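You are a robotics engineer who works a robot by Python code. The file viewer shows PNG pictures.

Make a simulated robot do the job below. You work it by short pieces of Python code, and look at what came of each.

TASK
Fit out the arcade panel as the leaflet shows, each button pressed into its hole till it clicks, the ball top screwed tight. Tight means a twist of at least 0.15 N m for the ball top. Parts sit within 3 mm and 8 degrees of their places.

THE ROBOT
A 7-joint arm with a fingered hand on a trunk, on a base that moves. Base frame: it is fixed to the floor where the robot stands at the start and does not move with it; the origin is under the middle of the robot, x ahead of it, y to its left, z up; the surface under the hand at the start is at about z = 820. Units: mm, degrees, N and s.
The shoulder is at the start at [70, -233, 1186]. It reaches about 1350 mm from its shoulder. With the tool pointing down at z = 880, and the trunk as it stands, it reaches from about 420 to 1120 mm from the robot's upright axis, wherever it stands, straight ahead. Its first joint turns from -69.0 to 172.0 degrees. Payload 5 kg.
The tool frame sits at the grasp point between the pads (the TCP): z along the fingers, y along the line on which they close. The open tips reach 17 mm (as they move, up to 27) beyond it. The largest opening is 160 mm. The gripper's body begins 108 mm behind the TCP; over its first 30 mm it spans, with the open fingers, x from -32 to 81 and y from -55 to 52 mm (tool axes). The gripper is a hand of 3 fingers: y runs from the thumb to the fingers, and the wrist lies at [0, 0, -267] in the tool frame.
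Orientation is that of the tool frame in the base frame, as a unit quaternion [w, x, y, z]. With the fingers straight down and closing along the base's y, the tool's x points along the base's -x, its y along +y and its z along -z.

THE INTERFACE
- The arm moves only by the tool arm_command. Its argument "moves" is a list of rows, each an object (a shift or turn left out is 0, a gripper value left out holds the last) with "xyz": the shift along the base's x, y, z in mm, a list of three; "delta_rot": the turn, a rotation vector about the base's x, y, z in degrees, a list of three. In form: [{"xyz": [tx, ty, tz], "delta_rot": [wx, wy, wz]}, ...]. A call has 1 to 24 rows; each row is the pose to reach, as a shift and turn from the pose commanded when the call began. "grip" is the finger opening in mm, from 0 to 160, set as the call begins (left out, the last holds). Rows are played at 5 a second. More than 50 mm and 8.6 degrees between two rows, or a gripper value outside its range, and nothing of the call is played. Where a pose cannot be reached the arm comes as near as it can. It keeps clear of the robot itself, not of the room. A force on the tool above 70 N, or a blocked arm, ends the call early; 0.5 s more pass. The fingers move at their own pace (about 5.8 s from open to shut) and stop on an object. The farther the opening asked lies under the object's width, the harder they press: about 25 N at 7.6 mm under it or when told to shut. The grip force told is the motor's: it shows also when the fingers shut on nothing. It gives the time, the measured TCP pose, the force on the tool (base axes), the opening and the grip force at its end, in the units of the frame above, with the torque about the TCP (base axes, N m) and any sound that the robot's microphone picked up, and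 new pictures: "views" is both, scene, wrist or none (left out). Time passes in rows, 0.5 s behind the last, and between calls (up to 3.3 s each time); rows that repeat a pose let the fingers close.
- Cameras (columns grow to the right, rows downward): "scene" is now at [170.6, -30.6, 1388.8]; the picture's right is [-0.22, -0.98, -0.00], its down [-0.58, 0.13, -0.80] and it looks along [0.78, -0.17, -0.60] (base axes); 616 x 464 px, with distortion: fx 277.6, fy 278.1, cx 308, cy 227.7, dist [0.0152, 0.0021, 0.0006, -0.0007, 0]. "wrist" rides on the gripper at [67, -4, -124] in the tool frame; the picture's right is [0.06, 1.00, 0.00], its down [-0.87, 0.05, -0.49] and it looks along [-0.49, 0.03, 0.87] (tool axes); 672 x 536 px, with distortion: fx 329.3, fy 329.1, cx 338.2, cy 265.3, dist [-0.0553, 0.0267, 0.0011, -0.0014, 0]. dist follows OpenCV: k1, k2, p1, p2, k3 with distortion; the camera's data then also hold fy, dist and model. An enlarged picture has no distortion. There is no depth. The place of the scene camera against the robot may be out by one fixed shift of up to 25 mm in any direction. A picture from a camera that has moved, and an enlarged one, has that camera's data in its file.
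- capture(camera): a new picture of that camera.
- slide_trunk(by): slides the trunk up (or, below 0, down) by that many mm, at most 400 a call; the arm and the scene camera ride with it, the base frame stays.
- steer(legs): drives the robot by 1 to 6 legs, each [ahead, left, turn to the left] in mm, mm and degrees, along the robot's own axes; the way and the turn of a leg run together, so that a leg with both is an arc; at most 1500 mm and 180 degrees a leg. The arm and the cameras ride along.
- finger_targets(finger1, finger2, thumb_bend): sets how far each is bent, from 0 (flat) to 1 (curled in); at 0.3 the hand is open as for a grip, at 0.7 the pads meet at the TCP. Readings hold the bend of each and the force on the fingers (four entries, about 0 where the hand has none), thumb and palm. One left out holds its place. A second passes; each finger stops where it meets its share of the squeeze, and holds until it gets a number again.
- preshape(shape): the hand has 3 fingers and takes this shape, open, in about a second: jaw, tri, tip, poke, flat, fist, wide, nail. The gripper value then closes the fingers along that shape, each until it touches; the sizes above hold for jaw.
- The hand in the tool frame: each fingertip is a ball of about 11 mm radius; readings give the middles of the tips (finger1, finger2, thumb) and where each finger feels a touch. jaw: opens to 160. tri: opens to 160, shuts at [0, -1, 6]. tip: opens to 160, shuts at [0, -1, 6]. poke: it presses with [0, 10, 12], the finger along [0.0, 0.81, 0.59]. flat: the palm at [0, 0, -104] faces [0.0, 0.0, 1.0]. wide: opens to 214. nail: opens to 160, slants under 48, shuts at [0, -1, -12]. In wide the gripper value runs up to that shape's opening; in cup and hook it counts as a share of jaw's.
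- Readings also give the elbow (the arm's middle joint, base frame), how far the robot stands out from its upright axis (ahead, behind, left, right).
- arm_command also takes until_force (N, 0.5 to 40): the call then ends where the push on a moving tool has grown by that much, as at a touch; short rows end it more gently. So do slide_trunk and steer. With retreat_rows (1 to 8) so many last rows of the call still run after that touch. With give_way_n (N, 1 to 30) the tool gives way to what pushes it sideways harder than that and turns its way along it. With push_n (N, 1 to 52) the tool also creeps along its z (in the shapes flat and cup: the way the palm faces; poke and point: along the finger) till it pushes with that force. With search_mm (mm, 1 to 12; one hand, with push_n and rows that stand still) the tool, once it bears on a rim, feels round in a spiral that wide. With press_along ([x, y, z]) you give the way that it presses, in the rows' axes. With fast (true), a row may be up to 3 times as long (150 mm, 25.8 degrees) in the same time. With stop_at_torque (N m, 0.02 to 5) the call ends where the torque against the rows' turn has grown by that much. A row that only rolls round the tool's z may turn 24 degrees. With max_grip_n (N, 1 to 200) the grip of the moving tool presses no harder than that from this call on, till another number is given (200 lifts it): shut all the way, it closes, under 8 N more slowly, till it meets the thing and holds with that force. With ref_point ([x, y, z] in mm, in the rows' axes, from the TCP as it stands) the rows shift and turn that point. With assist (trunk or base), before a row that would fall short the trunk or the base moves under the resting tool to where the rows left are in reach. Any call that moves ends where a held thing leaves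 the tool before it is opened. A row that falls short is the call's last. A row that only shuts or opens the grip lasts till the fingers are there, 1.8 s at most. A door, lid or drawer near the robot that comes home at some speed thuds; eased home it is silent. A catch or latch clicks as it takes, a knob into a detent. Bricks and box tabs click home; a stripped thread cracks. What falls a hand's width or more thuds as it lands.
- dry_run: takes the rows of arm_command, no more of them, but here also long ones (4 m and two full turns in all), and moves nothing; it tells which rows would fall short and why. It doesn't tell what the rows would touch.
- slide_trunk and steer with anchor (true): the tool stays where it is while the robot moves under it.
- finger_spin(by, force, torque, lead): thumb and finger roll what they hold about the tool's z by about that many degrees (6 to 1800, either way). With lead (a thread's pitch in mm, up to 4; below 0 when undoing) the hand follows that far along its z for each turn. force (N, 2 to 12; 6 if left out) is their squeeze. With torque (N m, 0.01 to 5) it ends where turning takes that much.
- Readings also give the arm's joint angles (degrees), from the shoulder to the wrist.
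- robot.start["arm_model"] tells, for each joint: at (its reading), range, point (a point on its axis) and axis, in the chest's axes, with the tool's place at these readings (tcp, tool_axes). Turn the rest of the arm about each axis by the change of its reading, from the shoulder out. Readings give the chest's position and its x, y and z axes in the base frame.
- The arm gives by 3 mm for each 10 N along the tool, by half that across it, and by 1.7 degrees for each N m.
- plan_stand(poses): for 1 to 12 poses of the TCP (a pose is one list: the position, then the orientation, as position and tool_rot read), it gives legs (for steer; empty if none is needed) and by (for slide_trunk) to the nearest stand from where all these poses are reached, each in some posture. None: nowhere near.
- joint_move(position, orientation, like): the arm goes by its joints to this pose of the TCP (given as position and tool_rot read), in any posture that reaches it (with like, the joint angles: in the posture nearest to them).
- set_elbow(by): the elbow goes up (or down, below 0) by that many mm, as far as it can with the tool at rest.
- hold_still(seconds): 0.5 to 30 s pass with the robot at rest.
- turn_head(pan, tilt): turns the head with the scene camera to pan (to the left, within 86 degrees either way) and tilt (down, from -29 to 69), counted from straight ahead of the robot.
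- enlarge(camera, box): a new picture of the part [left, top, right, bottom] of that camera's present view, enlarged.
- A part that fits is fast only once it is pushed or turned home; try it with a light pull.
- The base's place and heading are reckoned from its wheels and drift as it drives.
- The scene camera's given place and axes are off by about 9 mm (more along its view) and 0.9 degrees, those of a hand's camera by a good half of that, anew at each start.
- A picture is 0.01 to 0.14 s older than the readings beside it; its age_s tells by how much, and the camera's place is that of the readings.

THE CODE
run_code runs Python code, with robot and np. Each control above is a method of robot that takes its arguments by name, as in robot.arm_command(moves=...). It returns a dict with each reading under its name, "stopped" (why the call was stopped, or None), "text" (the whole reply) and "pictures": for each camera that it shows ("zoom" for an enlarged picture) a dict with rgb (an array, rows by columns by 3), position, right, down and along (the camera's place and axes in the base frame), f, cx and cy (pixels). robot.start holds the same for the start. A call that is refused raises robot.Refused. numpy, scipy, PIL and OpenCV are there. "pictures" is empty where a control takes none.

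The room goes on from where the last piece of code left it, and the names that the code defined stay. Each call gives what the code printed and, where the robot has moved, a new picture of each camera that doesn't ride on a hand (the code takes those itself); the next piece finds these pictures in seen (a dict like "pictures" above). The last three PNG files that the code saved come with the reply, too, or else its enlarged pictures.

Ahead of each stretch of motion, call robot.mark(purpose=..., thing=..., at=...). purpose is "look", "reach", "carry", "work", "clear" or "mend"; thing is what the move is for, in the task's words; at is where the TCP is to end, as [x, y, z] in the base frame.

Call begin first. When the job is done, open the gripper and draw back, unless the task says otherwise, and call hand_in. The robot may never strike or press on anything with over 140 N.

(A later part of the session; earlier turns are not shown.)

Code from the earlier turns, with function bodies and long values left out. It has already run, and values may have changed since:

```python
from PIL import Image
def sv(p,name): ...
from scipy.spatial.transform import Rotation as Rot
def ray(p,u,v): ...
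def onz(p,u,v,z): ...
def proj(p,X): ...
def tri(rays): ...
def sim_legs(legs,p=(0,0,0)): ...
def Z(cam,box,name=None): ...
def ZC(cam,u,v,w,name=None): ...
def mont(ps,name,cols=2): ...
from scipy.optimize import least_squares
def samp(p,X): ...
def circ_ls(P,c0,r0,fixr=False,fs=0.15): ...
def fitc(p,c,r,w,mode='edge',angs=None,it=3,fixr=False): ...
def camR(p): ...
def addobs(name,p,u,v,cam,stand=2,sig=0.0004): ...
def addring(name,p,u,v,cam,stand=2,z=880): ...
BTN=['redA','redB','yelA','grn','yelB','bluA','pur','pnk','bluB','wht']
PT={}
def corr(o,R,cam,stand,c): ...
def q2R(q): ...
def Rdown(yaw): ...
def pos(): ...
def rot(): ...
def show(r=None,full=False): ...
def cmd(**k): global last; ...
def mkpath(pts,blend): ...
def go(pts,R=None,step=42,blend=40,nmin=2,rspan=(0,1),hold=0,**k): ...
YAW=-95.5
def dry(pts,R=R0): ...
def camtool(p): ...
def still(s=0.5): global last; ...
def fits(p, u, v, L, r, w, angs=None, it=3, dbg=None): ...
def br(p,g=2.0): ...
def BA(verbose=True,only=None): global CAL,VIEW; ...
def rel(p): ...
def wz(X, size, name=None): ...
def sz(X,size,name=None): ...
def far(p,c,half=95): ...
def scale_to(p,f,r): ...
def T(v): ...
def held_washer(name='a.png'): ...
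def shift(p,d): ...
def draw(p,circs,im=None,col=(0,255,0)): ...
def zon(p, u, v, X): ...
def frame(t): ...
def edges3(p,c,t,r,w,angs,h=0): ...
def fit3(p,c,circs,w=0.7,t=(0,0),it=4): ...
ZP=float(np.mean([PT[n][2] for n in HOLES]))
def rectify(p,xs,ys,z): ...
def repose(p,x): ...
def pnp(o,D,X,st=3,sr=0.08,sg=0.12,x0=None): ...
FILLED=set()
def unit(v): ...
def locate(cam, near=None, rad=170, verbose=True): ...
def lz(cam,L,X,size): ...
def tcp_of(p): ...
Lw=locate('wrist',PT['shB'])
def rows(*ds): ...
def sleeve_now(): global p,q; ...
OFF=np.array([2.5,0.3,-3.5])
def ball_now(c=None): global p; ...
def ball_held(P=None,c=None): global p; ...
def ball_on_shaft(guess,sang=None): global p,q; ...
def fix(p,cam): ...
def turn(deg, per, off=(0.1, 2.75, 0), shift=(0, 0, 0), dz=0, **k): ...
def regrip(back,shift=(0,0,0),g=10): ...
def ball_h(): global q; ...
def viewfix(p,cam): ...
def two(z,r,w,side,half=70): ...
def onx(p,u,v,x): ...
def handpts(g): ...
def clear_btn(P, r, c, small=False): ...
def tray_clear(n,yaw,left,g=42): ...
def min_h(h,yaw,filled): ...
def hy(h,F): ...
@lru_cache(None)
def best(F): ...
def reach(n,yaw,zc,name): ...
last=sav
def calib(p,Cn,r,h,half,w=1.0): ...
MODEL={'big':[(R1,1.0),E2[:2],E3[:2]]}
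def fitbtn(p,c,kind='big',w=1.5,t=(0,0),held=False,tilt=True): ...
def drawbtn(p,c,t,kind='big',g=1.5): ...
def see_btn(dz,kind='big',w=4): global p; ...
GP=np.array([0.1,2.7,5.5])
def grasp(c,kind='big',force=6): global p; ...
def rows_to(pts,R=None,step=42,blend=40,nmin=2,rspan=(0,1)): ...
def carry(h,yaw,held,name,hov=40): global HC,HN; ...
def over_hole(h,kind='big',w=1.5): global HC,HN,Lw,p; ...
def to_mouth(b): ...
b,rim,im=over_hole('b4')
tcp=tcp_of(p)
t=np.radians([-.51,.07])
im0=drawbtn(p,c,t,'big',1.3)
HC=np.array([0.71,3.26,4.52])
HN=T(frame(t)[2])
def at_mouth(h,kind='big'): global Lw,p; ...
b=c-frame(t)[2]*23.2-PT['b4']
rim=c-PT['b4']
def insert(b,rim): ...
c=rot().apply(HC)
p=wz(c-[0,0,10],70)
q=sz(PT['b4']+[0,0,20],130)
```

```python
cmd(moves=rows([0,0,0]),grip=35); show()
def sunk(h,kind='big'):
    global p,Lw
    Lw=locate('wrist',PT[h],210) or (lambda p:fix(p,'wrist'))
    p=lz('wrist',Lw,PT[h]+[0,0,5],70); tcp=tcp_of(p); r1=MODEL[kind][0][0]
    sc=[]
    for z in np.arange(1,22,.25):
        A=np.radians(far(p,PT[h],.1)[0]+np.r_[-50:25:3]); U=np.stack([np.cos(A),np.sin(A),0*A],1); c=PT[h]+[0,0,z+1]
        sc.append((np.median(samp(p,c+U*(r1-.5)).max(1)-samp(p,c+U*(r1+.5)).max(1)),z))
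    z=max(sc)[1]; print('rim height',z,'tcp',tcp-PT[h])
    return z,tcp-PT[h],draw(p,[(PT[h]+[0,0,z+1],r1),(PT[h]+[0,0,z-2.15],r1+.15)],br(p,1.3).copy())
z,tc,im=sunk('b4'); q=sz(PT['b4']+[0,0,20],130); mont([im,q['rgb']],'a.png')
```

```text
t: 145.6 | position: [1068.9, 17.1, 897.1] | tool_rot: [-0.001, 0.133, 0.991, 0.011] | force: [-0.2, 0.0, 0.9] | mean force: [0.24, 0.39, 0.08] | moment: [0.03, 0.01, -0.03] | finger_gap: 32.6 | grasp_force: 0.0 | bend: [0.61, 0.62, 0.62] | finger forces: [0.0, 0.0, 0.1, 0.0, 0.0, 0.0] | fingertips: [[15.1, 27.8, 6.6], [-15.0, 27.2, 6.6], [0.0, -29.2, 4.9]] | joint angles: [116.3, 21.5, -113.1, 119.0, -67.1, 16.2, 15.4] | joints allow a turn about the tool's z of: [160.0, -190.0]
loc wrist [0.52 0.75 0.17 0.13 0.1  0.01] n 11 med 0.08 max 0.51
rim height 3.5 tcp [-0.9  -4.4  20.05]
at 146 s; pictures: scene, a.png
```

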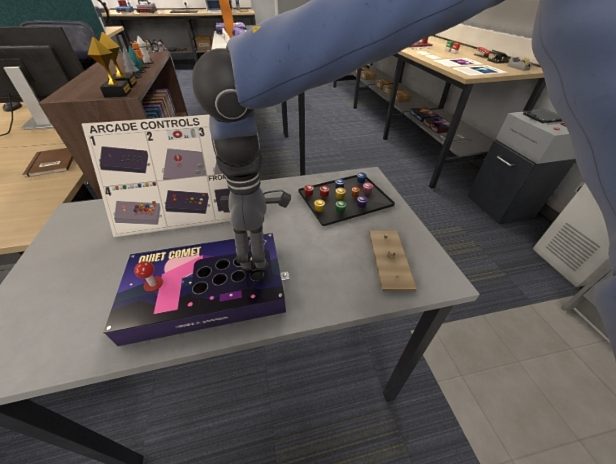

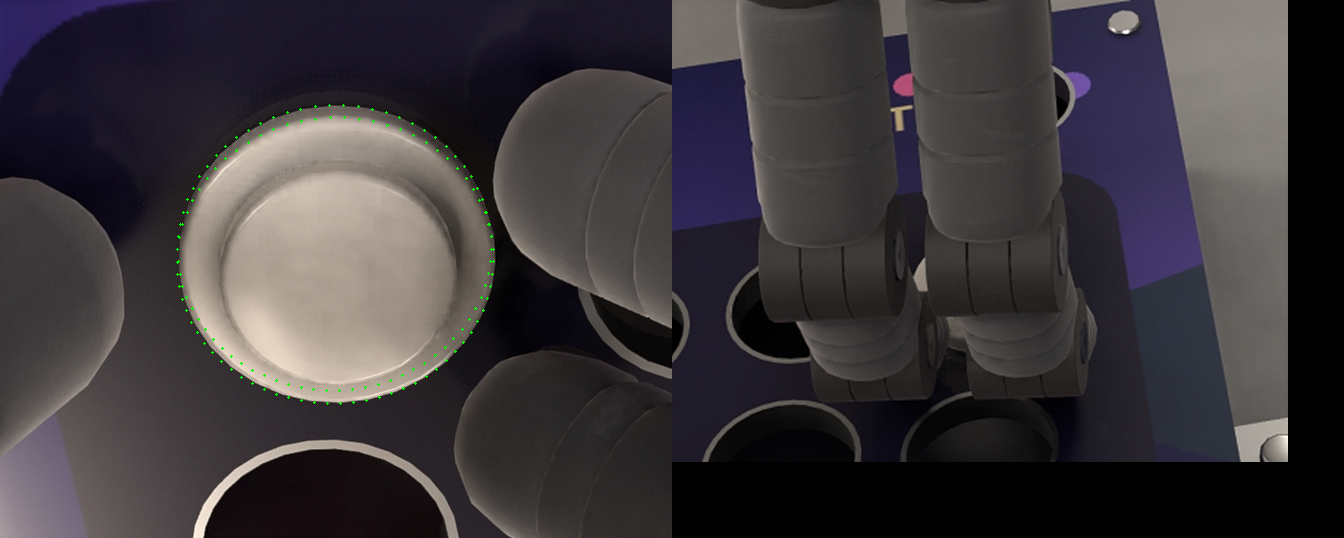

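```python
def press(h,tc,name,F=20,top=31,depth=15):
    d=np.r_[-tc[:2],top-tc[2]]
    robot.mark(purpose='work',thing=name,at=[float(a) for a in pos()+d-[0,0,9]])
    cmd(moves=rows(d*.6,d,d,d),grip=3,max_grip_n=200); show()
    cmd(moves=rows(*[[0,0,-z] for z in np.r_[2.5,5:depth+.1:1.5]]),until_force=F); show()
press('b4',tc,'white button',depth=17)
p=wz([0,0,-15],80); q=sz(PT['b4']+[0,0,20],130); mont([br(p,1.3),q['rgb']],'a.png')
```

```text
t: 146.9 | position: [1069.8, 21.0, 909.7] | tool_rot: [-0.001, 0.133, 0.991, 0.011] | force: [0.5, -0.8, 0.6] | mean force: [-0.06, -0.21, 0.02] | moment: [0.02, -0.02, -0.01] | finger_gap: 0.0 | grasp_force: 0.6 | bend: [0.7, 0.69, 0.7] | finger forces: [0.0, 0.0, 0.0, 0.1, 0.0, 0.1] | fingertips: [[15.7, 10.1, 6.1], [-15.0, 12.2, 7.4], [0.2, -9.0, 5.3]] | joint angles: [117.1, 21.7, -112.4, 119.6, -67.6, 17.0, 15.9] | joints allow a turn about the tool's z of: [160.0, -190.0]
t: 149.3 | position: [1070.5, 20.4, 903.2] | tool_rot: [-0.001, 0.133, 0.991, 0.011] | force: [0.4, 0.0, 2.3] | moment: [-0.01, 0.01, 0.03] | finger_gap: 0.0 | grasp_force: 24.9 | bend: [0.72, 0.72, 0.7] | finger forces: [0.0, 0.1, 0.0, 0.1, 0.0, 0.1] | fingertips: [[14.4, 3.7, 5.1], [-15.3, 5.1, 5.6], [0.1, -4.9, 3.6]] | joint angles: [116.4, 21.5, -112.4, 119.4, -67.6, 16.4, 15.8] | joints allow a turn about the tool's z of: [160.0, -190.0] | heard: snap | stopped in row 10: the force on the tool changed by as much as was asked; the commanded pose now lies on the row's line, as far along as the tool got
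at 149 s; pictures: scene, a.png
```

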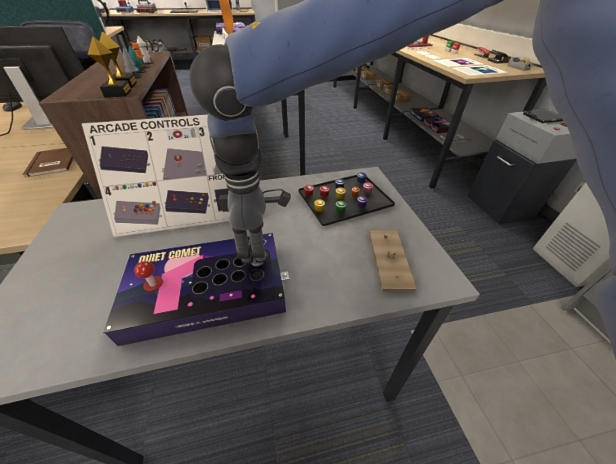

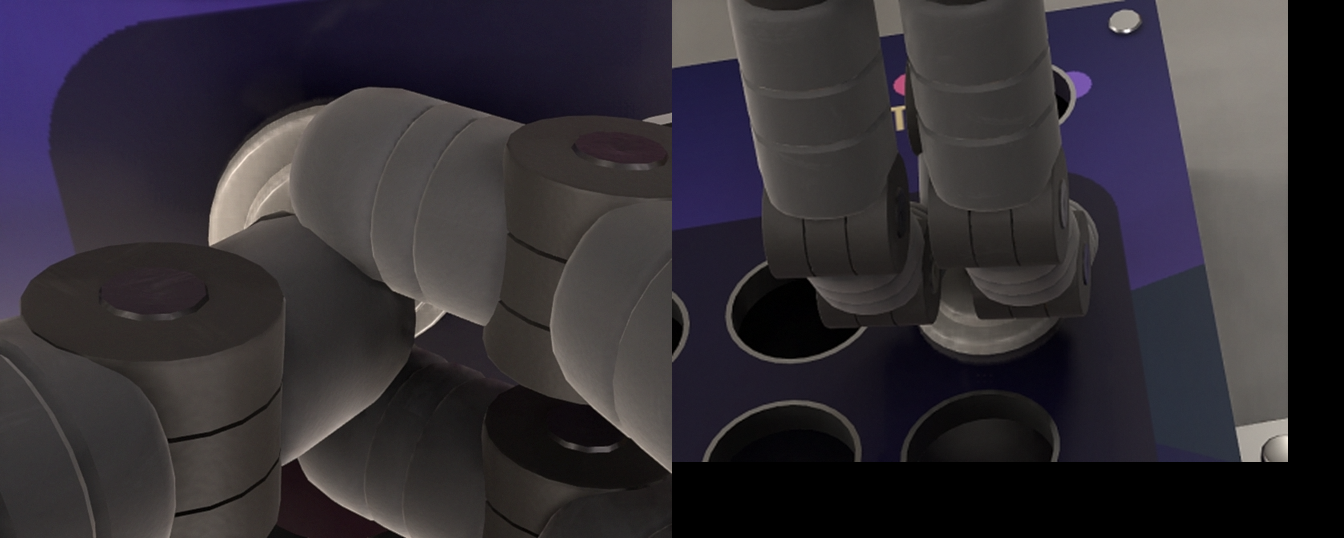

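```python
FILLED.add('b4'); LEFT=[n for n in BTN+['org'] if n!='wht']
def reach(n,yaw,name,gap=42,zc=965):
    R=Rdown(YAW+yaw); g=np.r_[PT[n][:2],850.6]+OFF-R.apply(GP)
    print('tray clearance',round(tray_clear(n,yaw,LEFT,gap),1))
    robot.mark(purpose='reach',thing=name,at=[float(a) for a in g]); p0=pos()
    go([[p0[0],p0[1],zc],[g[0],g[1],zc-15],g+[0,0,36]],R,step=40,blend=[((zc-p0[2])*.6,80),(100,50)],rspan=(0.08,0.85),grip=gap-(7 if n=='org' else 0)); show()
    return see_btn(36,'small' if n=='org' else 'big')
def seat_check(hs):
    Ls=locate('scene',PT['b3'],130); ims=[]
    for h in hs:
        q=lz('scene',Ls,PT[h]+[0,0,3],60); r1=MODEL['small' if h=='st' else 'big'][0][0]
        c=PT[h]+[0,0,3.15]; f=fitc(q,c,r1,1.2,angs=np.r_[far(q,c,28)+62,far(q,c,28)-62],fixr=True,it=3)
        X=zon(q,*proj(q,f[0])[0],PT[h]); print(h,'rim middle over panel %.2f (seated: 2.15)'%(X[2]-1-ZP),'side %.2f'%np.linalg.norm((X-PT[h])[:2]),round(f[2],3))
        ims.append(draw(q,[(PT[h],r1+.15)],br(q,1.5).copy()))
    return ims
c,im,e=reach('bluB',35,'blue button')
mont([im]+seat_check(['b4']),'a.png')
```

```text
tray clearance 11.3
t: 153.6 | position: [647.1, -288.9, 887.9] | tool_rot: [-0.003, 0.504, 0.864, 0.002] | force: [0.2, 0.3, -0.1] | moment: [0.01, -0.02, -0.01] | finger_gap: 41.1 | grasp_force: 0.1 | bend: [0.59, 0.6, 0.6] | finger forces: [0.0, 0.0, 0.1, 0.0, 0.0, 0.1] | fingertips: [[15.3, 32.1, 6.0], [-15.0, 30.8, 6.1], [0.3, -33.2, 4.5]] | joint angles: [110.7, 30.3, -128.9, 63.7, -72.7, 27.8, -3.4] | joints allow a turn about the tool's z of: [180.0, -170.0]
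button in tool [-0.8   3.9  39.79] 0.026
loc scene [ 0.42 -0.21  0.28  0.02  0.06  0.  ] n 25 med 0.07 max 0.21
b4 rim middle over panel 1.80 (seated: 2.15) side 0.09 0.022
at 154 s; pictures: scene, a.png
```

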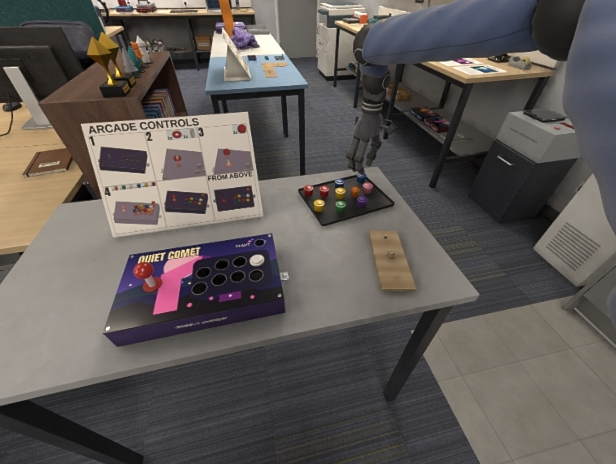

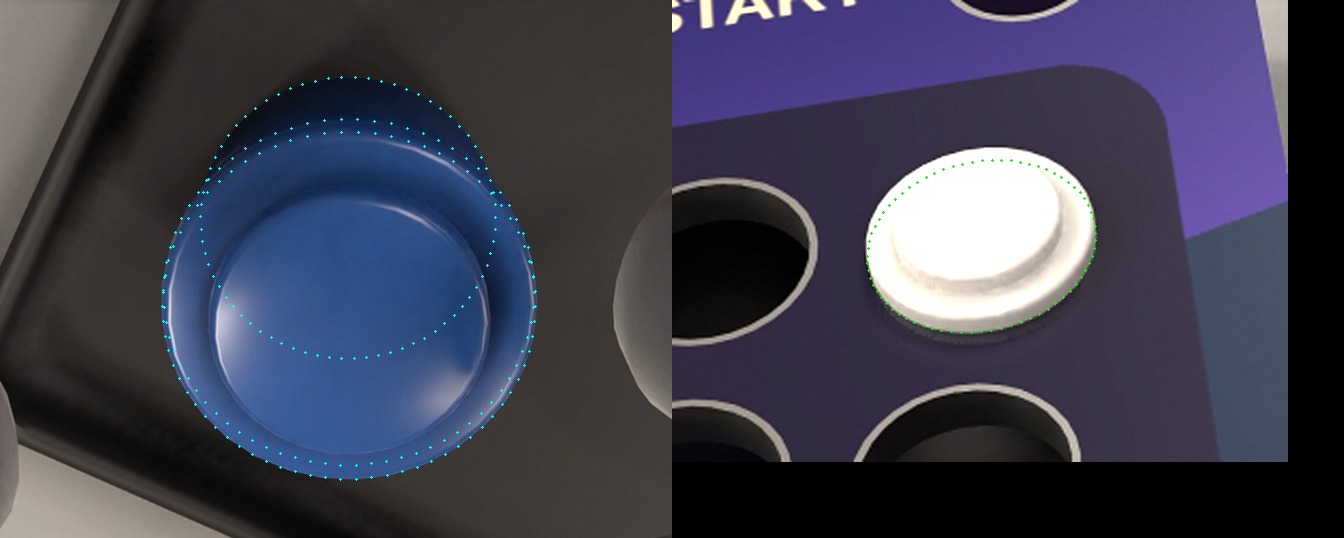

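```python
def fitbtn(p,c,kind='big',w=1.5,t=(0,0),held=False,tilt=True):
    M=MODEL[kind]; x=np.r_[c,t]; o=np.array(p['position'])
    a0=far(p,c,0.1)[0]+.1
    ang=[a0+(np.r_[-66:33:2] if held else np.r_[-95:96:3]),a0+180+(np.r_[-30:60:2] if held else np.r_[-60:61:3]),a0+180+(np.r_[-40:62:2] if held else np.r_[-75:76:3])]
    for k in range(6):
        E=[(edges3(p,x[:3],x[3:],r,w if i!=1 else min(w,.4),an,h),r,h) for i,((r,h),an) in enumerate(zip(M,ang)) if i!=1 or k>2]
        def f(x):
            n=frame(x[3:])[2]; res=[]
            for D,r,h in E:
                cc=x[:3]+n*h; P=o+D*(((cc-o)@n)/(D@n))[:,None]; res.append(np.linalg.norm(P-cc,axis=1)-r)
            return np.concatenate(res+[(x[3:]-t)*(.3 if tilt else 1e4),np.repeat(x[2]-c[2],20)*((.5 if k<4 else .04) if held else .002)])
        s=least_squares(f,x,loss='soft_l1',f_scale=.07); s=least_squares(f,s.x,loss='cauchy',f_scale=.07); x=s.x; w=max(w*.65,.4)
    return x[:3],x[3:],float(np.median(np.abs(s.fun)))
def fetch(n,c,h,yaw,name):
    global HCc,HNc
    kind='small' if n=='org' else 'big'
    held=grasp(c+[0,0,.6],kind)
    if held is None or last['finger_gap']<(10 if n=='org' else 20) or np.abs(np.degrees(held[1])).max()>8: print('check the grip'); return None
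    LEFT.remove(n); carry(h,yaw,held,name,hov=36)
    b,rim,im=over_hole(h,kind,.8)
    tcp=tcp_of(p); HCc=camR(p).T@(tcp+rot().apply(HC)-p['position']); HNc=camR(p).T@rot().apply(HN)
    q=sz(PT[h]+[0,0,20],130); mont([im,q],'b.png'); return b
b=fetch('bluB',c,'b3',42,'blue button')
```

```text
t: 154.9 | position: [649.4, -288.5, 852.6] | tool_rot: [-0.003, 0.504, 0.864, 0.002] | force: [0.8, 0.2, -0.9] | moment: [0.01, 0.01, 0.01] | finger_gap: 41.1 | grasp_force: 0.0 | bend: [0.59, 0.6, 0.6] | finger forces: [0.1, 0.1, 0.0, 0.0, 0.0, 0.0] | fingertips: [[15.3, 32.1, 6.0], [-15.0, 30.8, 6.1], [0.3, -33.2, 4.5]] | joint angles: [108.4, 30.7, -128.2, 64.2, -70.9, 26.0, -2.4] | joints allow a turn about the tool's z of: [180.0, -180.0]
button in tool [0.15 1.46 5.43] 0.021
t: 156.3 | position: [649.4, -288.4, 852.5] | tool_rot: [-0.003, 0.504, 0.864, 0.002] | force: [0.4, -0.3, -0.1] | mean force: [0.06, 0.03, 0.08] | moment: [0.01, 0.03, 0.04] | finger_gap: 24.4 | grasp_force: 5.1 | bend: [0.64, 0.64, 0.64] | finger forces: [2.5, 3.3, 0.1, 0.1, 5.7, 0.1] | fingertips: [[14.9, 24.0, 6.2], [-14.3, 23.1, 6.1], [-0.2, -23.1, 4.7]] | touch: [[8.9, 16.7, 6.6], [-10.3, 15.8, 6.2], [-1.4, -13.5, 5.0]] | joint angles: [108.4, 30.8, -128.2, 64.2, -70.9, 26.0, -2.4] | joints allow a turn about the tool's z of: [180.0, -180.0]
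held [0.16 3.91 4.85] [1.42 0.04] 0.023
t: 160.8 | position: [1103.9, 12.2, 919.8] | tool_rot: [0.009, 0.452, 0.892, 0.01] | force: [-0.2, -0.3, 0.1] | moment: [0.03, 0.05, 0.01] | finger_gap: 25.0 | grasp_force: 5.8 | bend: [0.64, 0.64, 0.64] | finger forces: [2.3, 3.3, 0.0, 0.0, 5.6, 0.0] | fingertips: [[14.9, 24.0, 6.2], [-14.3, 23.1, 6.1], [-0.2, -23.1, 4.7]] | touch: [[8.9, 16.9, 6.2], [-10.6, 15.6, 6.4], [-1.3, -13.5, 4.8]] | joint angles: [116.2, 19.6, -109.8, 117.4, -68.1, 17.3, 55.3] | joints allow a turn about the tool's z of: [120.0, -230.0]
loc wrist [-0.09 -0.4   1.12  0.17  0.11 -0.  ] n 17 med 0.06 max 0.16
rim [-3.05  2.   37.2 ] bottom [-2.65  1.88 14.  ] tilt [-0.98  0.3 ] fit 0.035 tool [0.17 3.8  4.99] off [ 2.71  0.31 -4.07] ring [-0.02  0.11  0.  ] 0.02
at 161 s; pictures: scene, a.png, b.png
```

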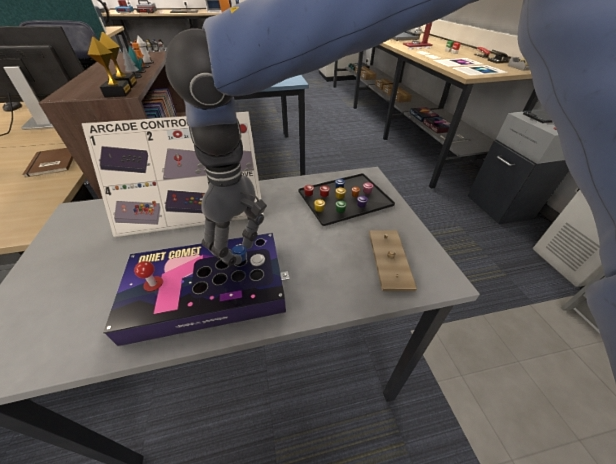

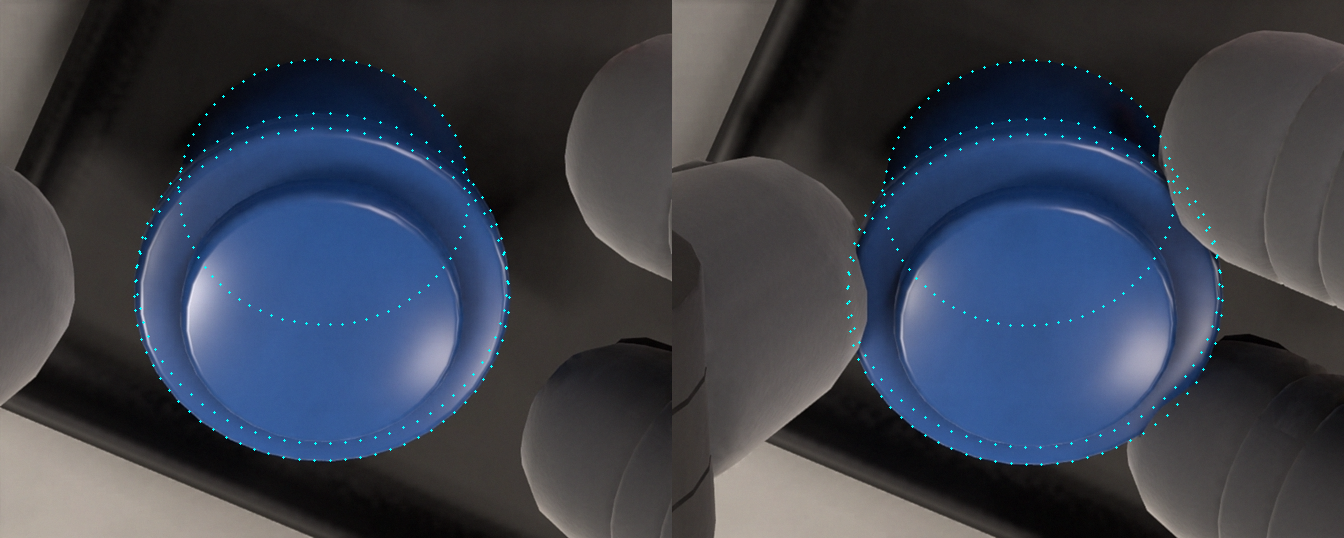

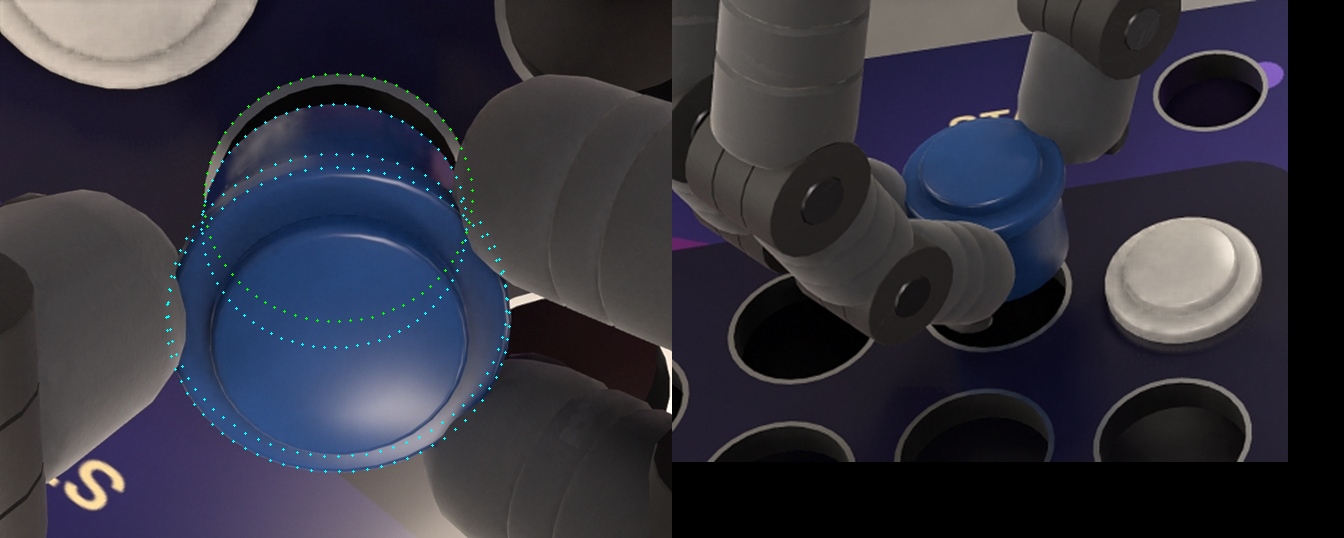

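```python
def fit_in(h,b,name):
    global p
    kind='small' if h=='st' else 'big'
    to_mouth(b*[.9,.9,1]-[0,0,.7])
    b,rim,im1=at_mouth(h,kind)
    if np.linalg.norm(b[:2])>2.2 or b[2]<0: Image.fromarray(im1).save('a.png'); print('look first'); return False
    insert(b,rim)
    if last['stopped'] or last['force'][2]>2.5:
        p=wz(rot().apply(HC)-[0,0,10],70); mont([im1,br(p,1.3),sz(PT[h]+[0,0,20],130)['rgb']],'a.png',3); print('met resistance'); return False
    cmd(moves=rows([0,0,0]),grip=28 if h=='st' else 35); show()
    z,tc,im2=sunk(h,kind); mont([im1,im2],'a.png')
    globals()['TCL']=tc
    if z>6: print('did not sink'); return False
    press(h,tc,name,depth=17); FILLED.add(h)
    return 'heard' in last['text']
ok=fit_in('b3',b,'blue button'); print(ok)
```

```text
t: 162.0 | position: [1107.0, 8.9, 909.6] | tool_rot: [0.009, 0.452, 0.892, 0.01] | force: [1.0, -0.2, -1.0] | moment: [0.02, -0.01, 0.0] | finger_gap: 25.0 | grasp_force: 5.7 | bend: [0.64, 0.64, 0.64] | finger forces: [2.5, 3.3, 0.0, 0.0, 5.7, 0.0] | fingertips: [[14.9, 24.0, 6.2], [-14.3, 23.1, 6.1], [-0.2, -23.1, 4.7]] | touch: [[8.6, 18.2, 5.7], [-10.2, 15.7, 5.8], [-0.8, -13.3, 4.6]] | joint angles: [115.8, 18.9, -111.0, 117.0, -67.0, 16.5, 55.3] | joints allow a turn about the tool's z of: [120.0, -230.0]
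loc wrist [ 0.88 -0.3   1.67  0.06  0.05  0.07] n 16 med 0.06 max 0.38
rim [-0.12 -0.5  25.84] bottom [ 0.27 -0.62  2.64] ring [-0.    0.13  0.  ] 0.018
t: 163.5 | position: [1107.1, 9.6, 899.4] | tool_rot: [0.009, 0.452, 0.892, 0.01] | force: [1.3, 0.4, 0.8] | moment: [-0.03, 0.02, -0.02] | finger_gap: 25.1 | grasp_force: 6.2 | bend: [0.64, 0.64, 0.64] | finger forces: [2.5, 3.3, 0.0, 0.1, 5.5, 0.0] | fingertips: [[14.9, 24.0, 6.2], [-14.5, 24.1, 5.5], [-0.2, -23.1, 4.7]] | touch: [[10.3, 17.4, 6.2], [-9.8, 16.2, 6.4], [-1.5, -12.6, 5.3]] | joint angles: [115.0, 18.8, -111.3, 117.1, -66.8, 15.6, 55.4] | joints allow a turn about the tool's z of: [120.0, -230.0]
t: 164.6 | position: [1107.2, 9.6, 899.7] | tool_rot: [0.009, 0.452, 0.892, 0.01] | force: [-0.3, -0.1, -0.4] | mean force: [-0.28, 0.01, -0.04] | moment: [-0.03, 0.01, 0.01] | finger_gap: 34.3 | grasp_force: 0.0 | bend: [0.62, 0.61, 0.62] | finger forces: [0.0, 0.0, 0.1, 0.0, 0.0, 0.0] | fingertips: [[14.5, 28.5, 5.6], [-15.1, 28.1, 5.6], [-0.2, -28.8, 4.8]] | joint angles: [115.0, 18.8, -111.2, 117.1, -66.8, 15.6, 55.4] | joints allow a turn about the tool's z of: [120.0, -230.0]
loc wrist [ 0.6  -0.9   0.69  0.08  0.09  0.05] n 16 med 0.05 max 0.17
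rim height 2.75 tcp [-3.19 -2.67 21.05]
t: 165.9 | position: [1111.2, 11.6, 908.0] | tool_rot: [0.009, 0.452, 0.892, 0.01] | force: [-0.5, 0.1, 0.6] | mean force: [0.21, -0.08, -0.08] | moment: [-0.02, -0.01, 0.03] | finger_gap: 4.2 | grasp_force: 0.0 | bend: [0.68, 0.69, 0.7] | finger forces: [0.0, 0.0, 0.1, 0.1, 0.1, 0.0] | fingertips: [[14.7, 14.8, 6.3], [-14.3, 13.4, 6.8], [-0.5, -13.8, 4.8]] | joint angles: [115.6, 18.7, -110.6, 117.3, -67.2, 16.3, 55.8] | joints allow a turn about the tool's z of: [120.0, -230.0]
t: 168.2 | position: [1109.7, 12.3, 902.0] | tool_rot: [0.009, 0.452, 0.892, 0.01] | force: [-0.4, -0.8, 1.8] | moment: [-0.02, 0.01, 0.02] | finger_gap: 0.0 | grasp_force: 25.0 | bend: [0.72, 0.72, 0.7] | finger forces: [0.0, 0.0, 0.1, 0.0, 0.1, 0.1] | fingertips: [[15.2, 5.2, 3.9], [-15.1, 4.4, 5.3], [-0.1, -4.6, 3.0]] | joint angles: [115.0, 18.7, -110.6, 117.2, -67.2, 15.7, 55.8] | joints allow a turn about the tool's z of: [120.0, -230.0] | heard: snap | stopped in row 9: the force on the tool changed by as much as was asked; the commanded pose now lies on the row's line, as far along as the tool got
True
at 168 s; pictures: scene, a.png
```

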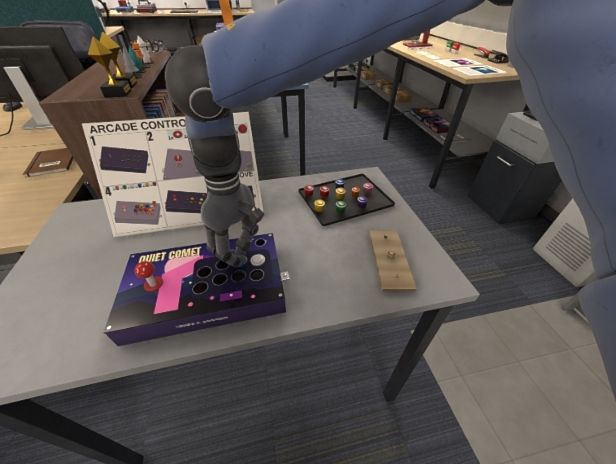

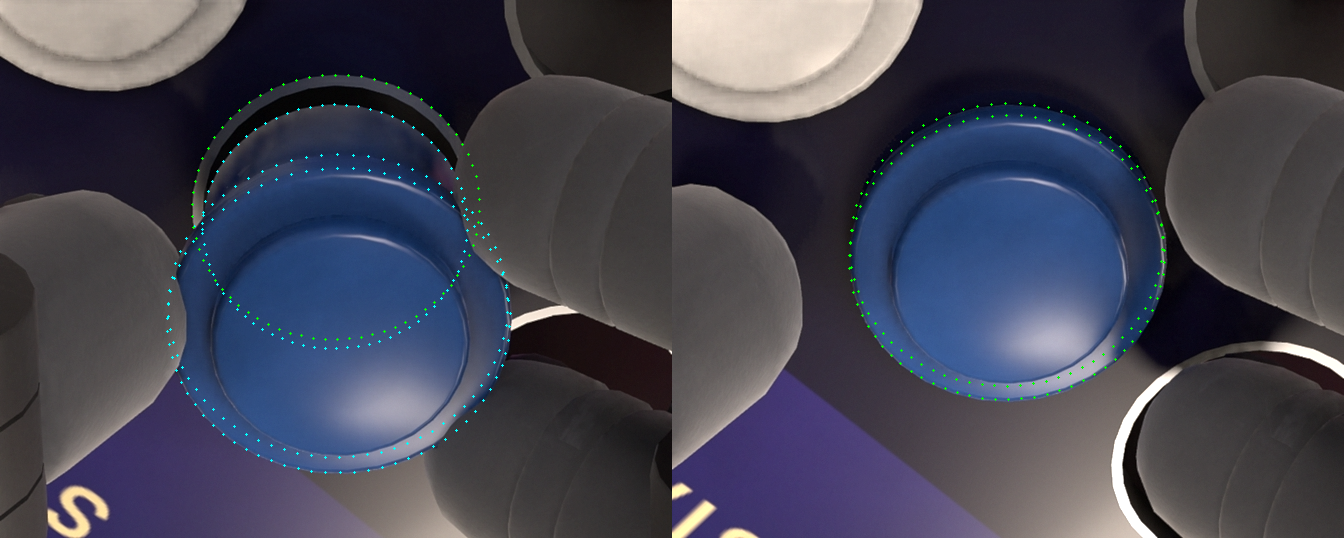

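```python
GP=np.array([0.1,3.3,5.5])
def carry(h,yaw,held,name,hov=40):
    global HC,HN
    HC=held[0]; HN=T(frame(held[1])[2])
    R=Rdown(YAW+yaw); n=R.apply(HN); R=Rot.from_rotvec(np.cross(n,[0.008,0,1]))*R
    g=PT[h]+OFF+[0.8,-1.0,hov]-R.apply(HC); p0=pos()
    robot.mark(purpose='carry',thing=name,at=[float(a) for a in g-[0,0,hov-16]])
    go([[p0[0],p0[1],965],[g[0],g[1],965],g],R,step=38,blend=[(75,90),(90,32)],rspan=(0.08,0.9)); show()
def next_button(n,y1,h,y2,name,prev,gap=42):
    c,im,e=reach(n,y1,name,gap)
    mont([im]+seat_check([prev]),'c.png')
    if e>.05 or np.linalg.norm(T(c)-GP-[0,0,36])>5.5: print('look first'); globals()['CL']=c; return None
    return fetch(n,c,h,y2,name)
b=next_button('yelA',42,'b2',52,'yellow button','b3')
```

```text
tray clearance 16.4
t: 171.6 | position: [843.9, -183.9, 888.8] | tool_rot: [0.0, 0.451, 0.893, -0.004] | force: [0.2, 0.2, 0.4] | moment: [-0.04, -0.03, 0.01] | finger_gap: 41.2 | grasp_force: 0.0 | bend: [0.6, 0.59, 0.6] | finger forces: [0.0, 0.0, 0.0, 0.0, 0.1, 0.0] | fingertips: [[14.9, 30.7, 5.5], [-15.5, 32.2, 5.9], [-0.6, -33.1, 5.2]] | joint angles: [115.2, 30.7, -123.6, 92.8, -68.8, 19.9, 17.6] | joints allow a turn about the tool's z of: [160.0, -190.0]
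button in tool [ 1.06  4.7  41.11] 0.023
loc scene [ 0.23 -0.56  0.35  0.05  0.04  0.01] n 24 med 0.07 max 0.22
b3 rim middle over panel 1.75 (seated: 2.15) side 0.02 0.066
t: 173.0 | position: [845.0, -182.2, 854.3] | tool_rot: [0.0, 0.451, 0.893, -0.004] | force: [0.3, 0.8, -0.3] | moment: [0.03, -0.02, -0.02] | finger_gap: 41.2 | grasp_force: 0.0 | bend: [0.6, 0.59, 0.6] | finger forces: [0.0, 0.0, 0.0, 0.1, 0.1, 0.0] | fingertips: [[14.9, 30.7, 5.5], [-15.5, 32.2, 5.9], [-0.6, -33.1, 5.2]] | joint angles: [113.3, 30.5, -124.7, 93.2, -66.5, 18.1, 18.5] | joints allow a turn about the tool's z of: [160.0, -200.0]
button in tool [0.46 1.95 6.88] 0.02
t: 174.4 | position: [845.0, -182.2, 854.3] | tool_rot: [0.0, 0.451, 0.893, -0.004] | force: [-0.1, -0.2, -0.2] | mean force: [-0.14, 0.01, 0.05] | moment: [-0.03, -0.01, 0.01] | finger_gap: 25.0 | grasp_force: 4.6 | bend: [0.63, 0.63, 0.64] | finger forces: [2.3, 1.8, 0.0, 0.0, 4.0, 0.0] | fingertips: [[15.3, 24.6, 6.0], [-14.7, 23.9, 6.1], [-0.2, -22.8, 4.2]] | touch: [[10.7, 17.2, 6.3], [-8.9, 17.3, 5.8], [-0.5, -13.0, 4.7]] | joint angles: [113.3, 30.5, -124.7, 93.2, -66.5, 18.1, 18.5] | joints allow a turn about the tool's z of: [160.0, -200.0]
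held [0.43 4.08 6.42] [0.99 1.68] 0.018
t: 178.4 | position: [1147.8, 6.0, 919.3] | tool_rot: [-0.004, 0.371, 0.928, 0.014] | force: [0.3, -0.4, -0.2] | moment: [-0.01, 0.01, -0.01] | finger_gap: 23.8 | grasp_force: 6.5 | bend: [0.63, 0.64, 0.64] | finger forces: [3.0, 2.8, 0.0, 0.0, 5.7, 0.0] | fingertips: [[15.3, 24.6, 6.0], [-15.0, 23.4, 6.0], [-0.2, -22.8, 4.2]] | touch: [[9.8, 17.1, 6.2], [-9.2, 17.0, 6.5], [0.2, -13.6, 5.2]] | joint angles: [116.3, 14.1, -109.8, 113.4, -67.9, 19.7, 46.4] | joints allow a turn about the tool's z of: [130.0, -230.0]
loc wrist [0.37 0.43 1.33 0.1  0.12 0.03] n 20 med 0.06 max 0.24
rim [-0.33 -0.14 35.81] bottom [-0.74 -0.1  12.61] tilt [ 1.01 -0.11] fit 0.02 tool [0.5  4.01 6.57] off [ 3.39  0.65 -4.76] ring [-0.    0.16  0.  ] 0.019
at 178 s; pictures: scene, c.png, a.png, b.png
```

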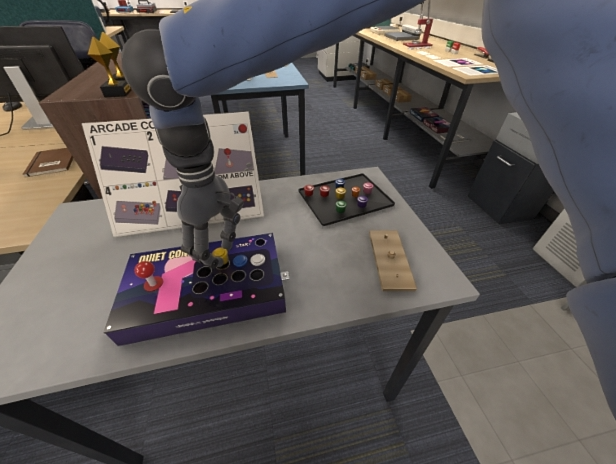

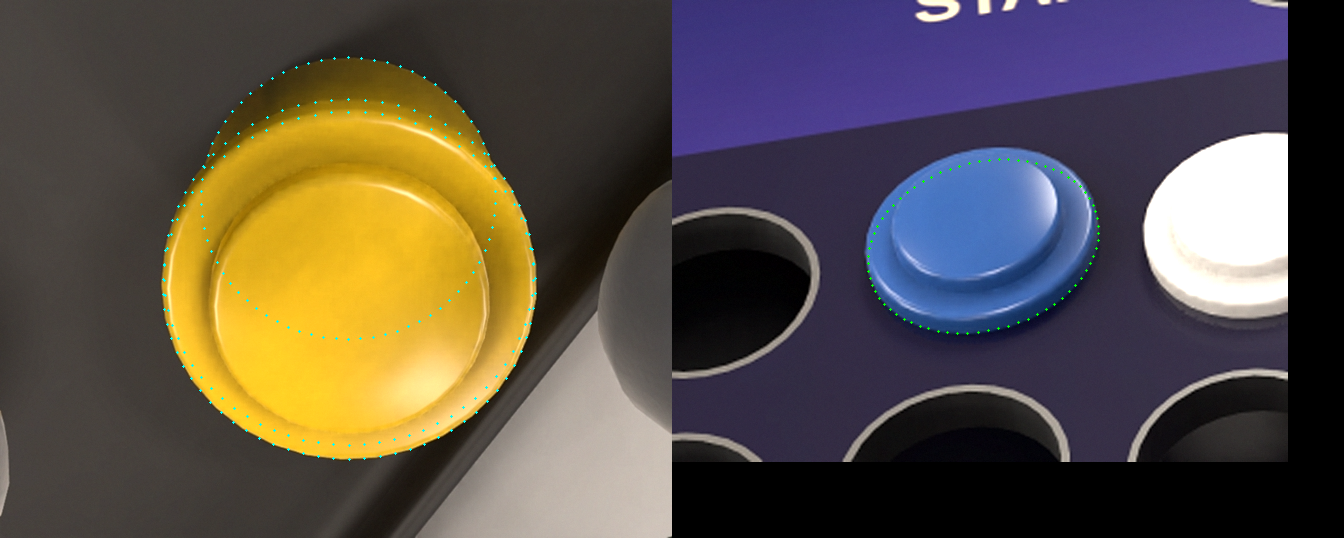

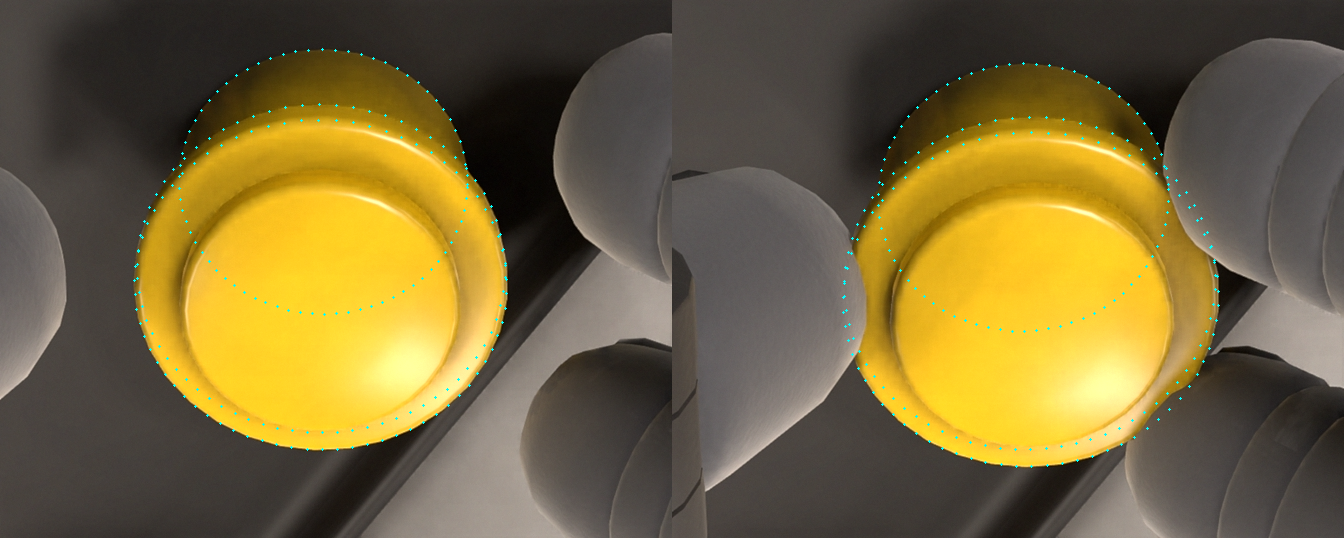

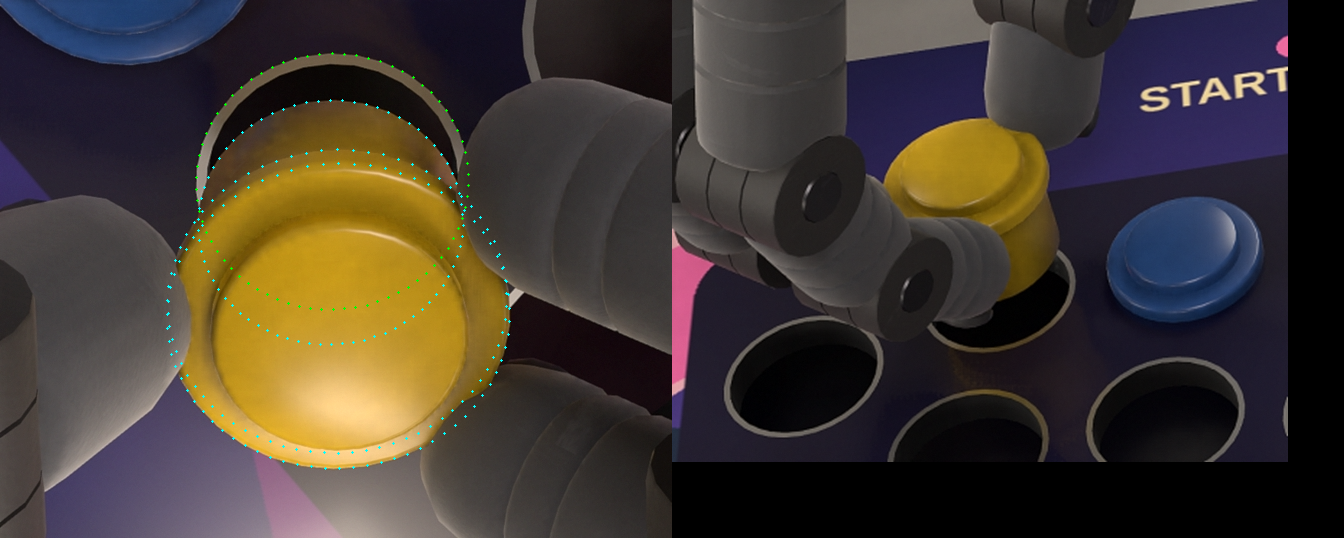

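```python
ok=fit_in('b2',b,'yellow button'); print(ok)
```

```text
t: 179.4 | position: [1146.7, 5.7, 912.8] | tool_rot: [-0.004, 0.371, 0.928, 0.014] | force: [0.1, -0.5, -0.4] | moment: [0.01, 0.02, 0.0] | finger_gap: 24.2 | grasp_force: 6.1 | bend: [0.64, 0.64, 0.64] | finger forces: [3.3, 3.0, 0.0, 0.0, 6.2, 0.1] | fingertips: [[15.3, 24.6, 6.0], [-15.0, 23.4, 6.0], [-0.2, -22.8, 4.2]] | touch: [[10.5, 17.4, 6.2], [-9.3, 17.1, 5.7], [-0.3, -13.1, 5.5]] | joint angles: [115.7, 14.0, -110.1, 113.4, -67.8, 19.0, 46.5] | joints allow a turn about the tool's z of: [130.0, -230.0]
loc wrist [-0.24  0.48  1.49  0.08  0.1   0.1 ] n 20 med 0.05 max 0.17
rim [-0.11  0.2  27.52] bottom [-0.54  0.26  4.32] ring [0.01 0.15 0.  ] 0.02
t: 181.4 | position: [1148.4, 4.5, 897.3] | tool_rot: [-0.005, 0.371, 0.929, 0.013] | force: [0.7, 0.0, -0.1] | moment: [-0.01, 0.05, -0.01] | finger_gap: 24.5 | grasp_force: 5.8 | bend: [0.64, 0.64, 0.64] | finger forces: [3.8, 2.9, 0.0, 0.0, 7.1, 0.1] | fingertips: [[15.3, 24.6, 6.0], [-15.0, 23.4, 6.0], [-0.2, -22.8, 4.2]] | touch: [[9.4, 17.1, 5.9], [-8.6, 17.0, 5.8], [-0.8, -15.4, 7.5]] | joint angles: [114.5, 13.7, -110.6, 113.2, -67.5, 17.7, 46.5] | joints allow a turn about the tool's z of: [130.0, -230.0] | stopped in row 6: the force on the tool changed by as much as was asked; the commanded pose now lies on the row's line, as far along as the tool got
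met resistance
False
at 181 s; pictures: scene
```

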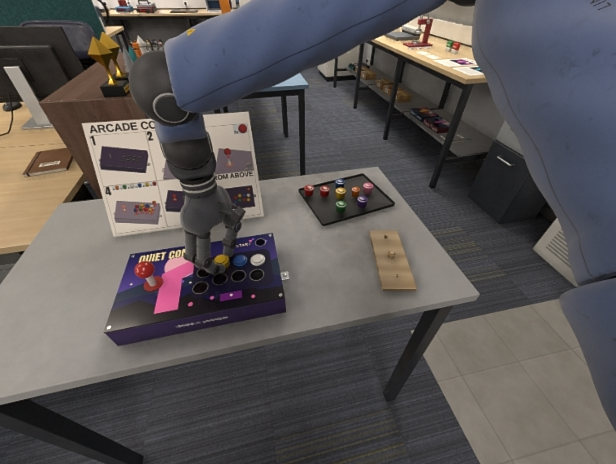

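View /workdir/runs/start0/a.png

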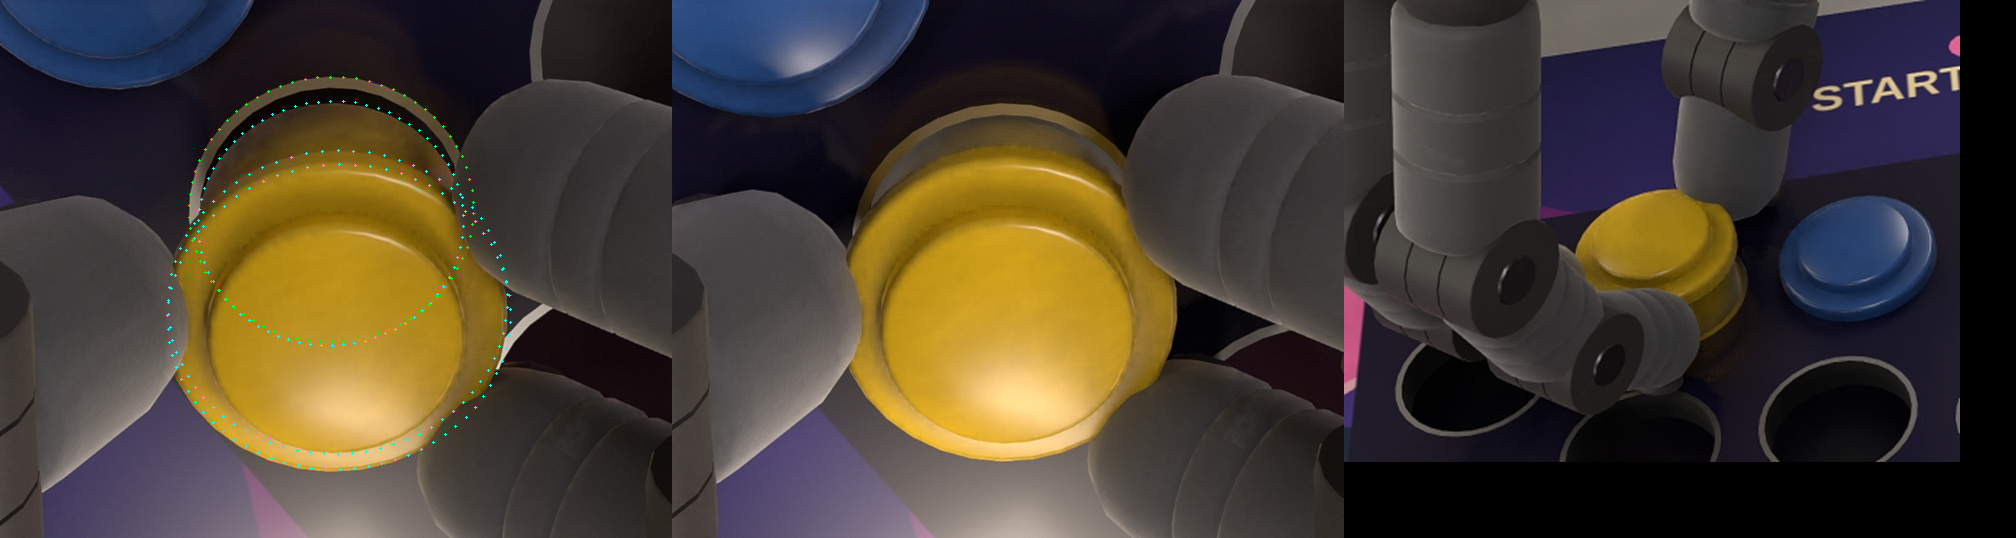

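```python
def insert(b,rim):
    D=rim[2]-(18.8-HC[2]+2.7); s=-b*[1,1,0]
    cmd(moves=rows(*[s-[0,0,D*u] for u in (.12,.27,.45,.66,.87,1)]),until_force=3); show()
def finish(h,name):
    cmd(moves=rows([0,0,1.5]),grip=28 if h=='st' else 35); show()
    z,tc,im2=sunk(h,'small' if h=='st' else 'big'); Image.fromarray(im2).save('s.png')
    if z>6: print('did not sink'); return False
    press(h,tc,name,depth=17); FILLED.add(h); return 'heard' in last['text']
print(finish('b2','yellow button'))
```

```text
t: 182.1 | position: [1148.4, 5.0, 899.5] | tool_rot: [-0.004, 0.371, 0.928, 0.014] | force: [0.3, -0.6, -0.5] | moment: [-0.02, -0.03, -0.03] | finger_gap: 27.2 | grasp_force: 0.2 | bend: [0.63, 0.63, 0.64] | finger forces: [0.1, 0.1, 0.0, 0.0, 0.2, 0.1] | fingertips: [[14.8, 25.3, 6.1], [-15.7, 25.0, 6.4], [0.3, -24.5, 5.2]] | joint angles: [114.6, 13.8, -110.4, 113.2, -67.5, 17.9, 46.4] | joints allow a turn about the tool's z of: [130.0, -230.0]
loc wrist [ 1.04 -0.12  1.2   0.11  0.21  0.01] n 19 med 0.07 max 0.27
rim height 2.25 tcp [-1.2  -4.16 21.33]
t: 183.5 | position: [1149.5, 9.0, 910.1] | tool_rot: [-0.004, 0.371, 0.928, 0.014] | force: [0.1, 0.2, -0.9] | mean force: [0.13, -0.24, -0.21] | moment: [0.0, -0.03, -0.02] | finger_gap: 0.4 | grasp_force: 0.0 | bend: [0.69, 0.7, 0.7] | finger forces: [0.0, 0.0, 0.0, 0.0, 0.0, 0.0] | fingertips: [[15.6, 12.1, 6.9], [-15.0, 11.6, 5.6], [-0.1, -9.0, 5.4]] | joint angles: [115.2, 13.9, -109.7, 113.8, -67.9, 18.5, 47.0] | joints allow a turn about the tool's z of: [120.0, -230.0]
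t: 185.9 | position: [1149.4, 6.9, 903.0] | tool_rot: [-0.003, 0.373, 0.928, 0.011] | force: [0.8, -1.1, 2.8] | moment: [-0.03, 0.01, -0.04] | finger_gap: 0.4 | grasp_force: 24.3 | bend: [0.72, 0.72, 0.71] | finger forces: [0.1, 0.0, 0.0, 0.0, 0.0, 0.0] | fingertips: [[14.8, 4.9, 3.7], [-14.1, 4.3, 4.3], [0.2, -2.7, 2.5]] | joint angles: [114.6, 14.1, -109.8, 113.9, -67.9, 17.4, 47.1] | joints allow a turn about the tool's z of: [120.0, -230.0] | heard: snap | stopped in row 10: the force on the tool changed by as much as was asked; the commanded pose now lies on the row's line, as far along as the tool got
True
at 186 s; pictures: scene, s.png
```

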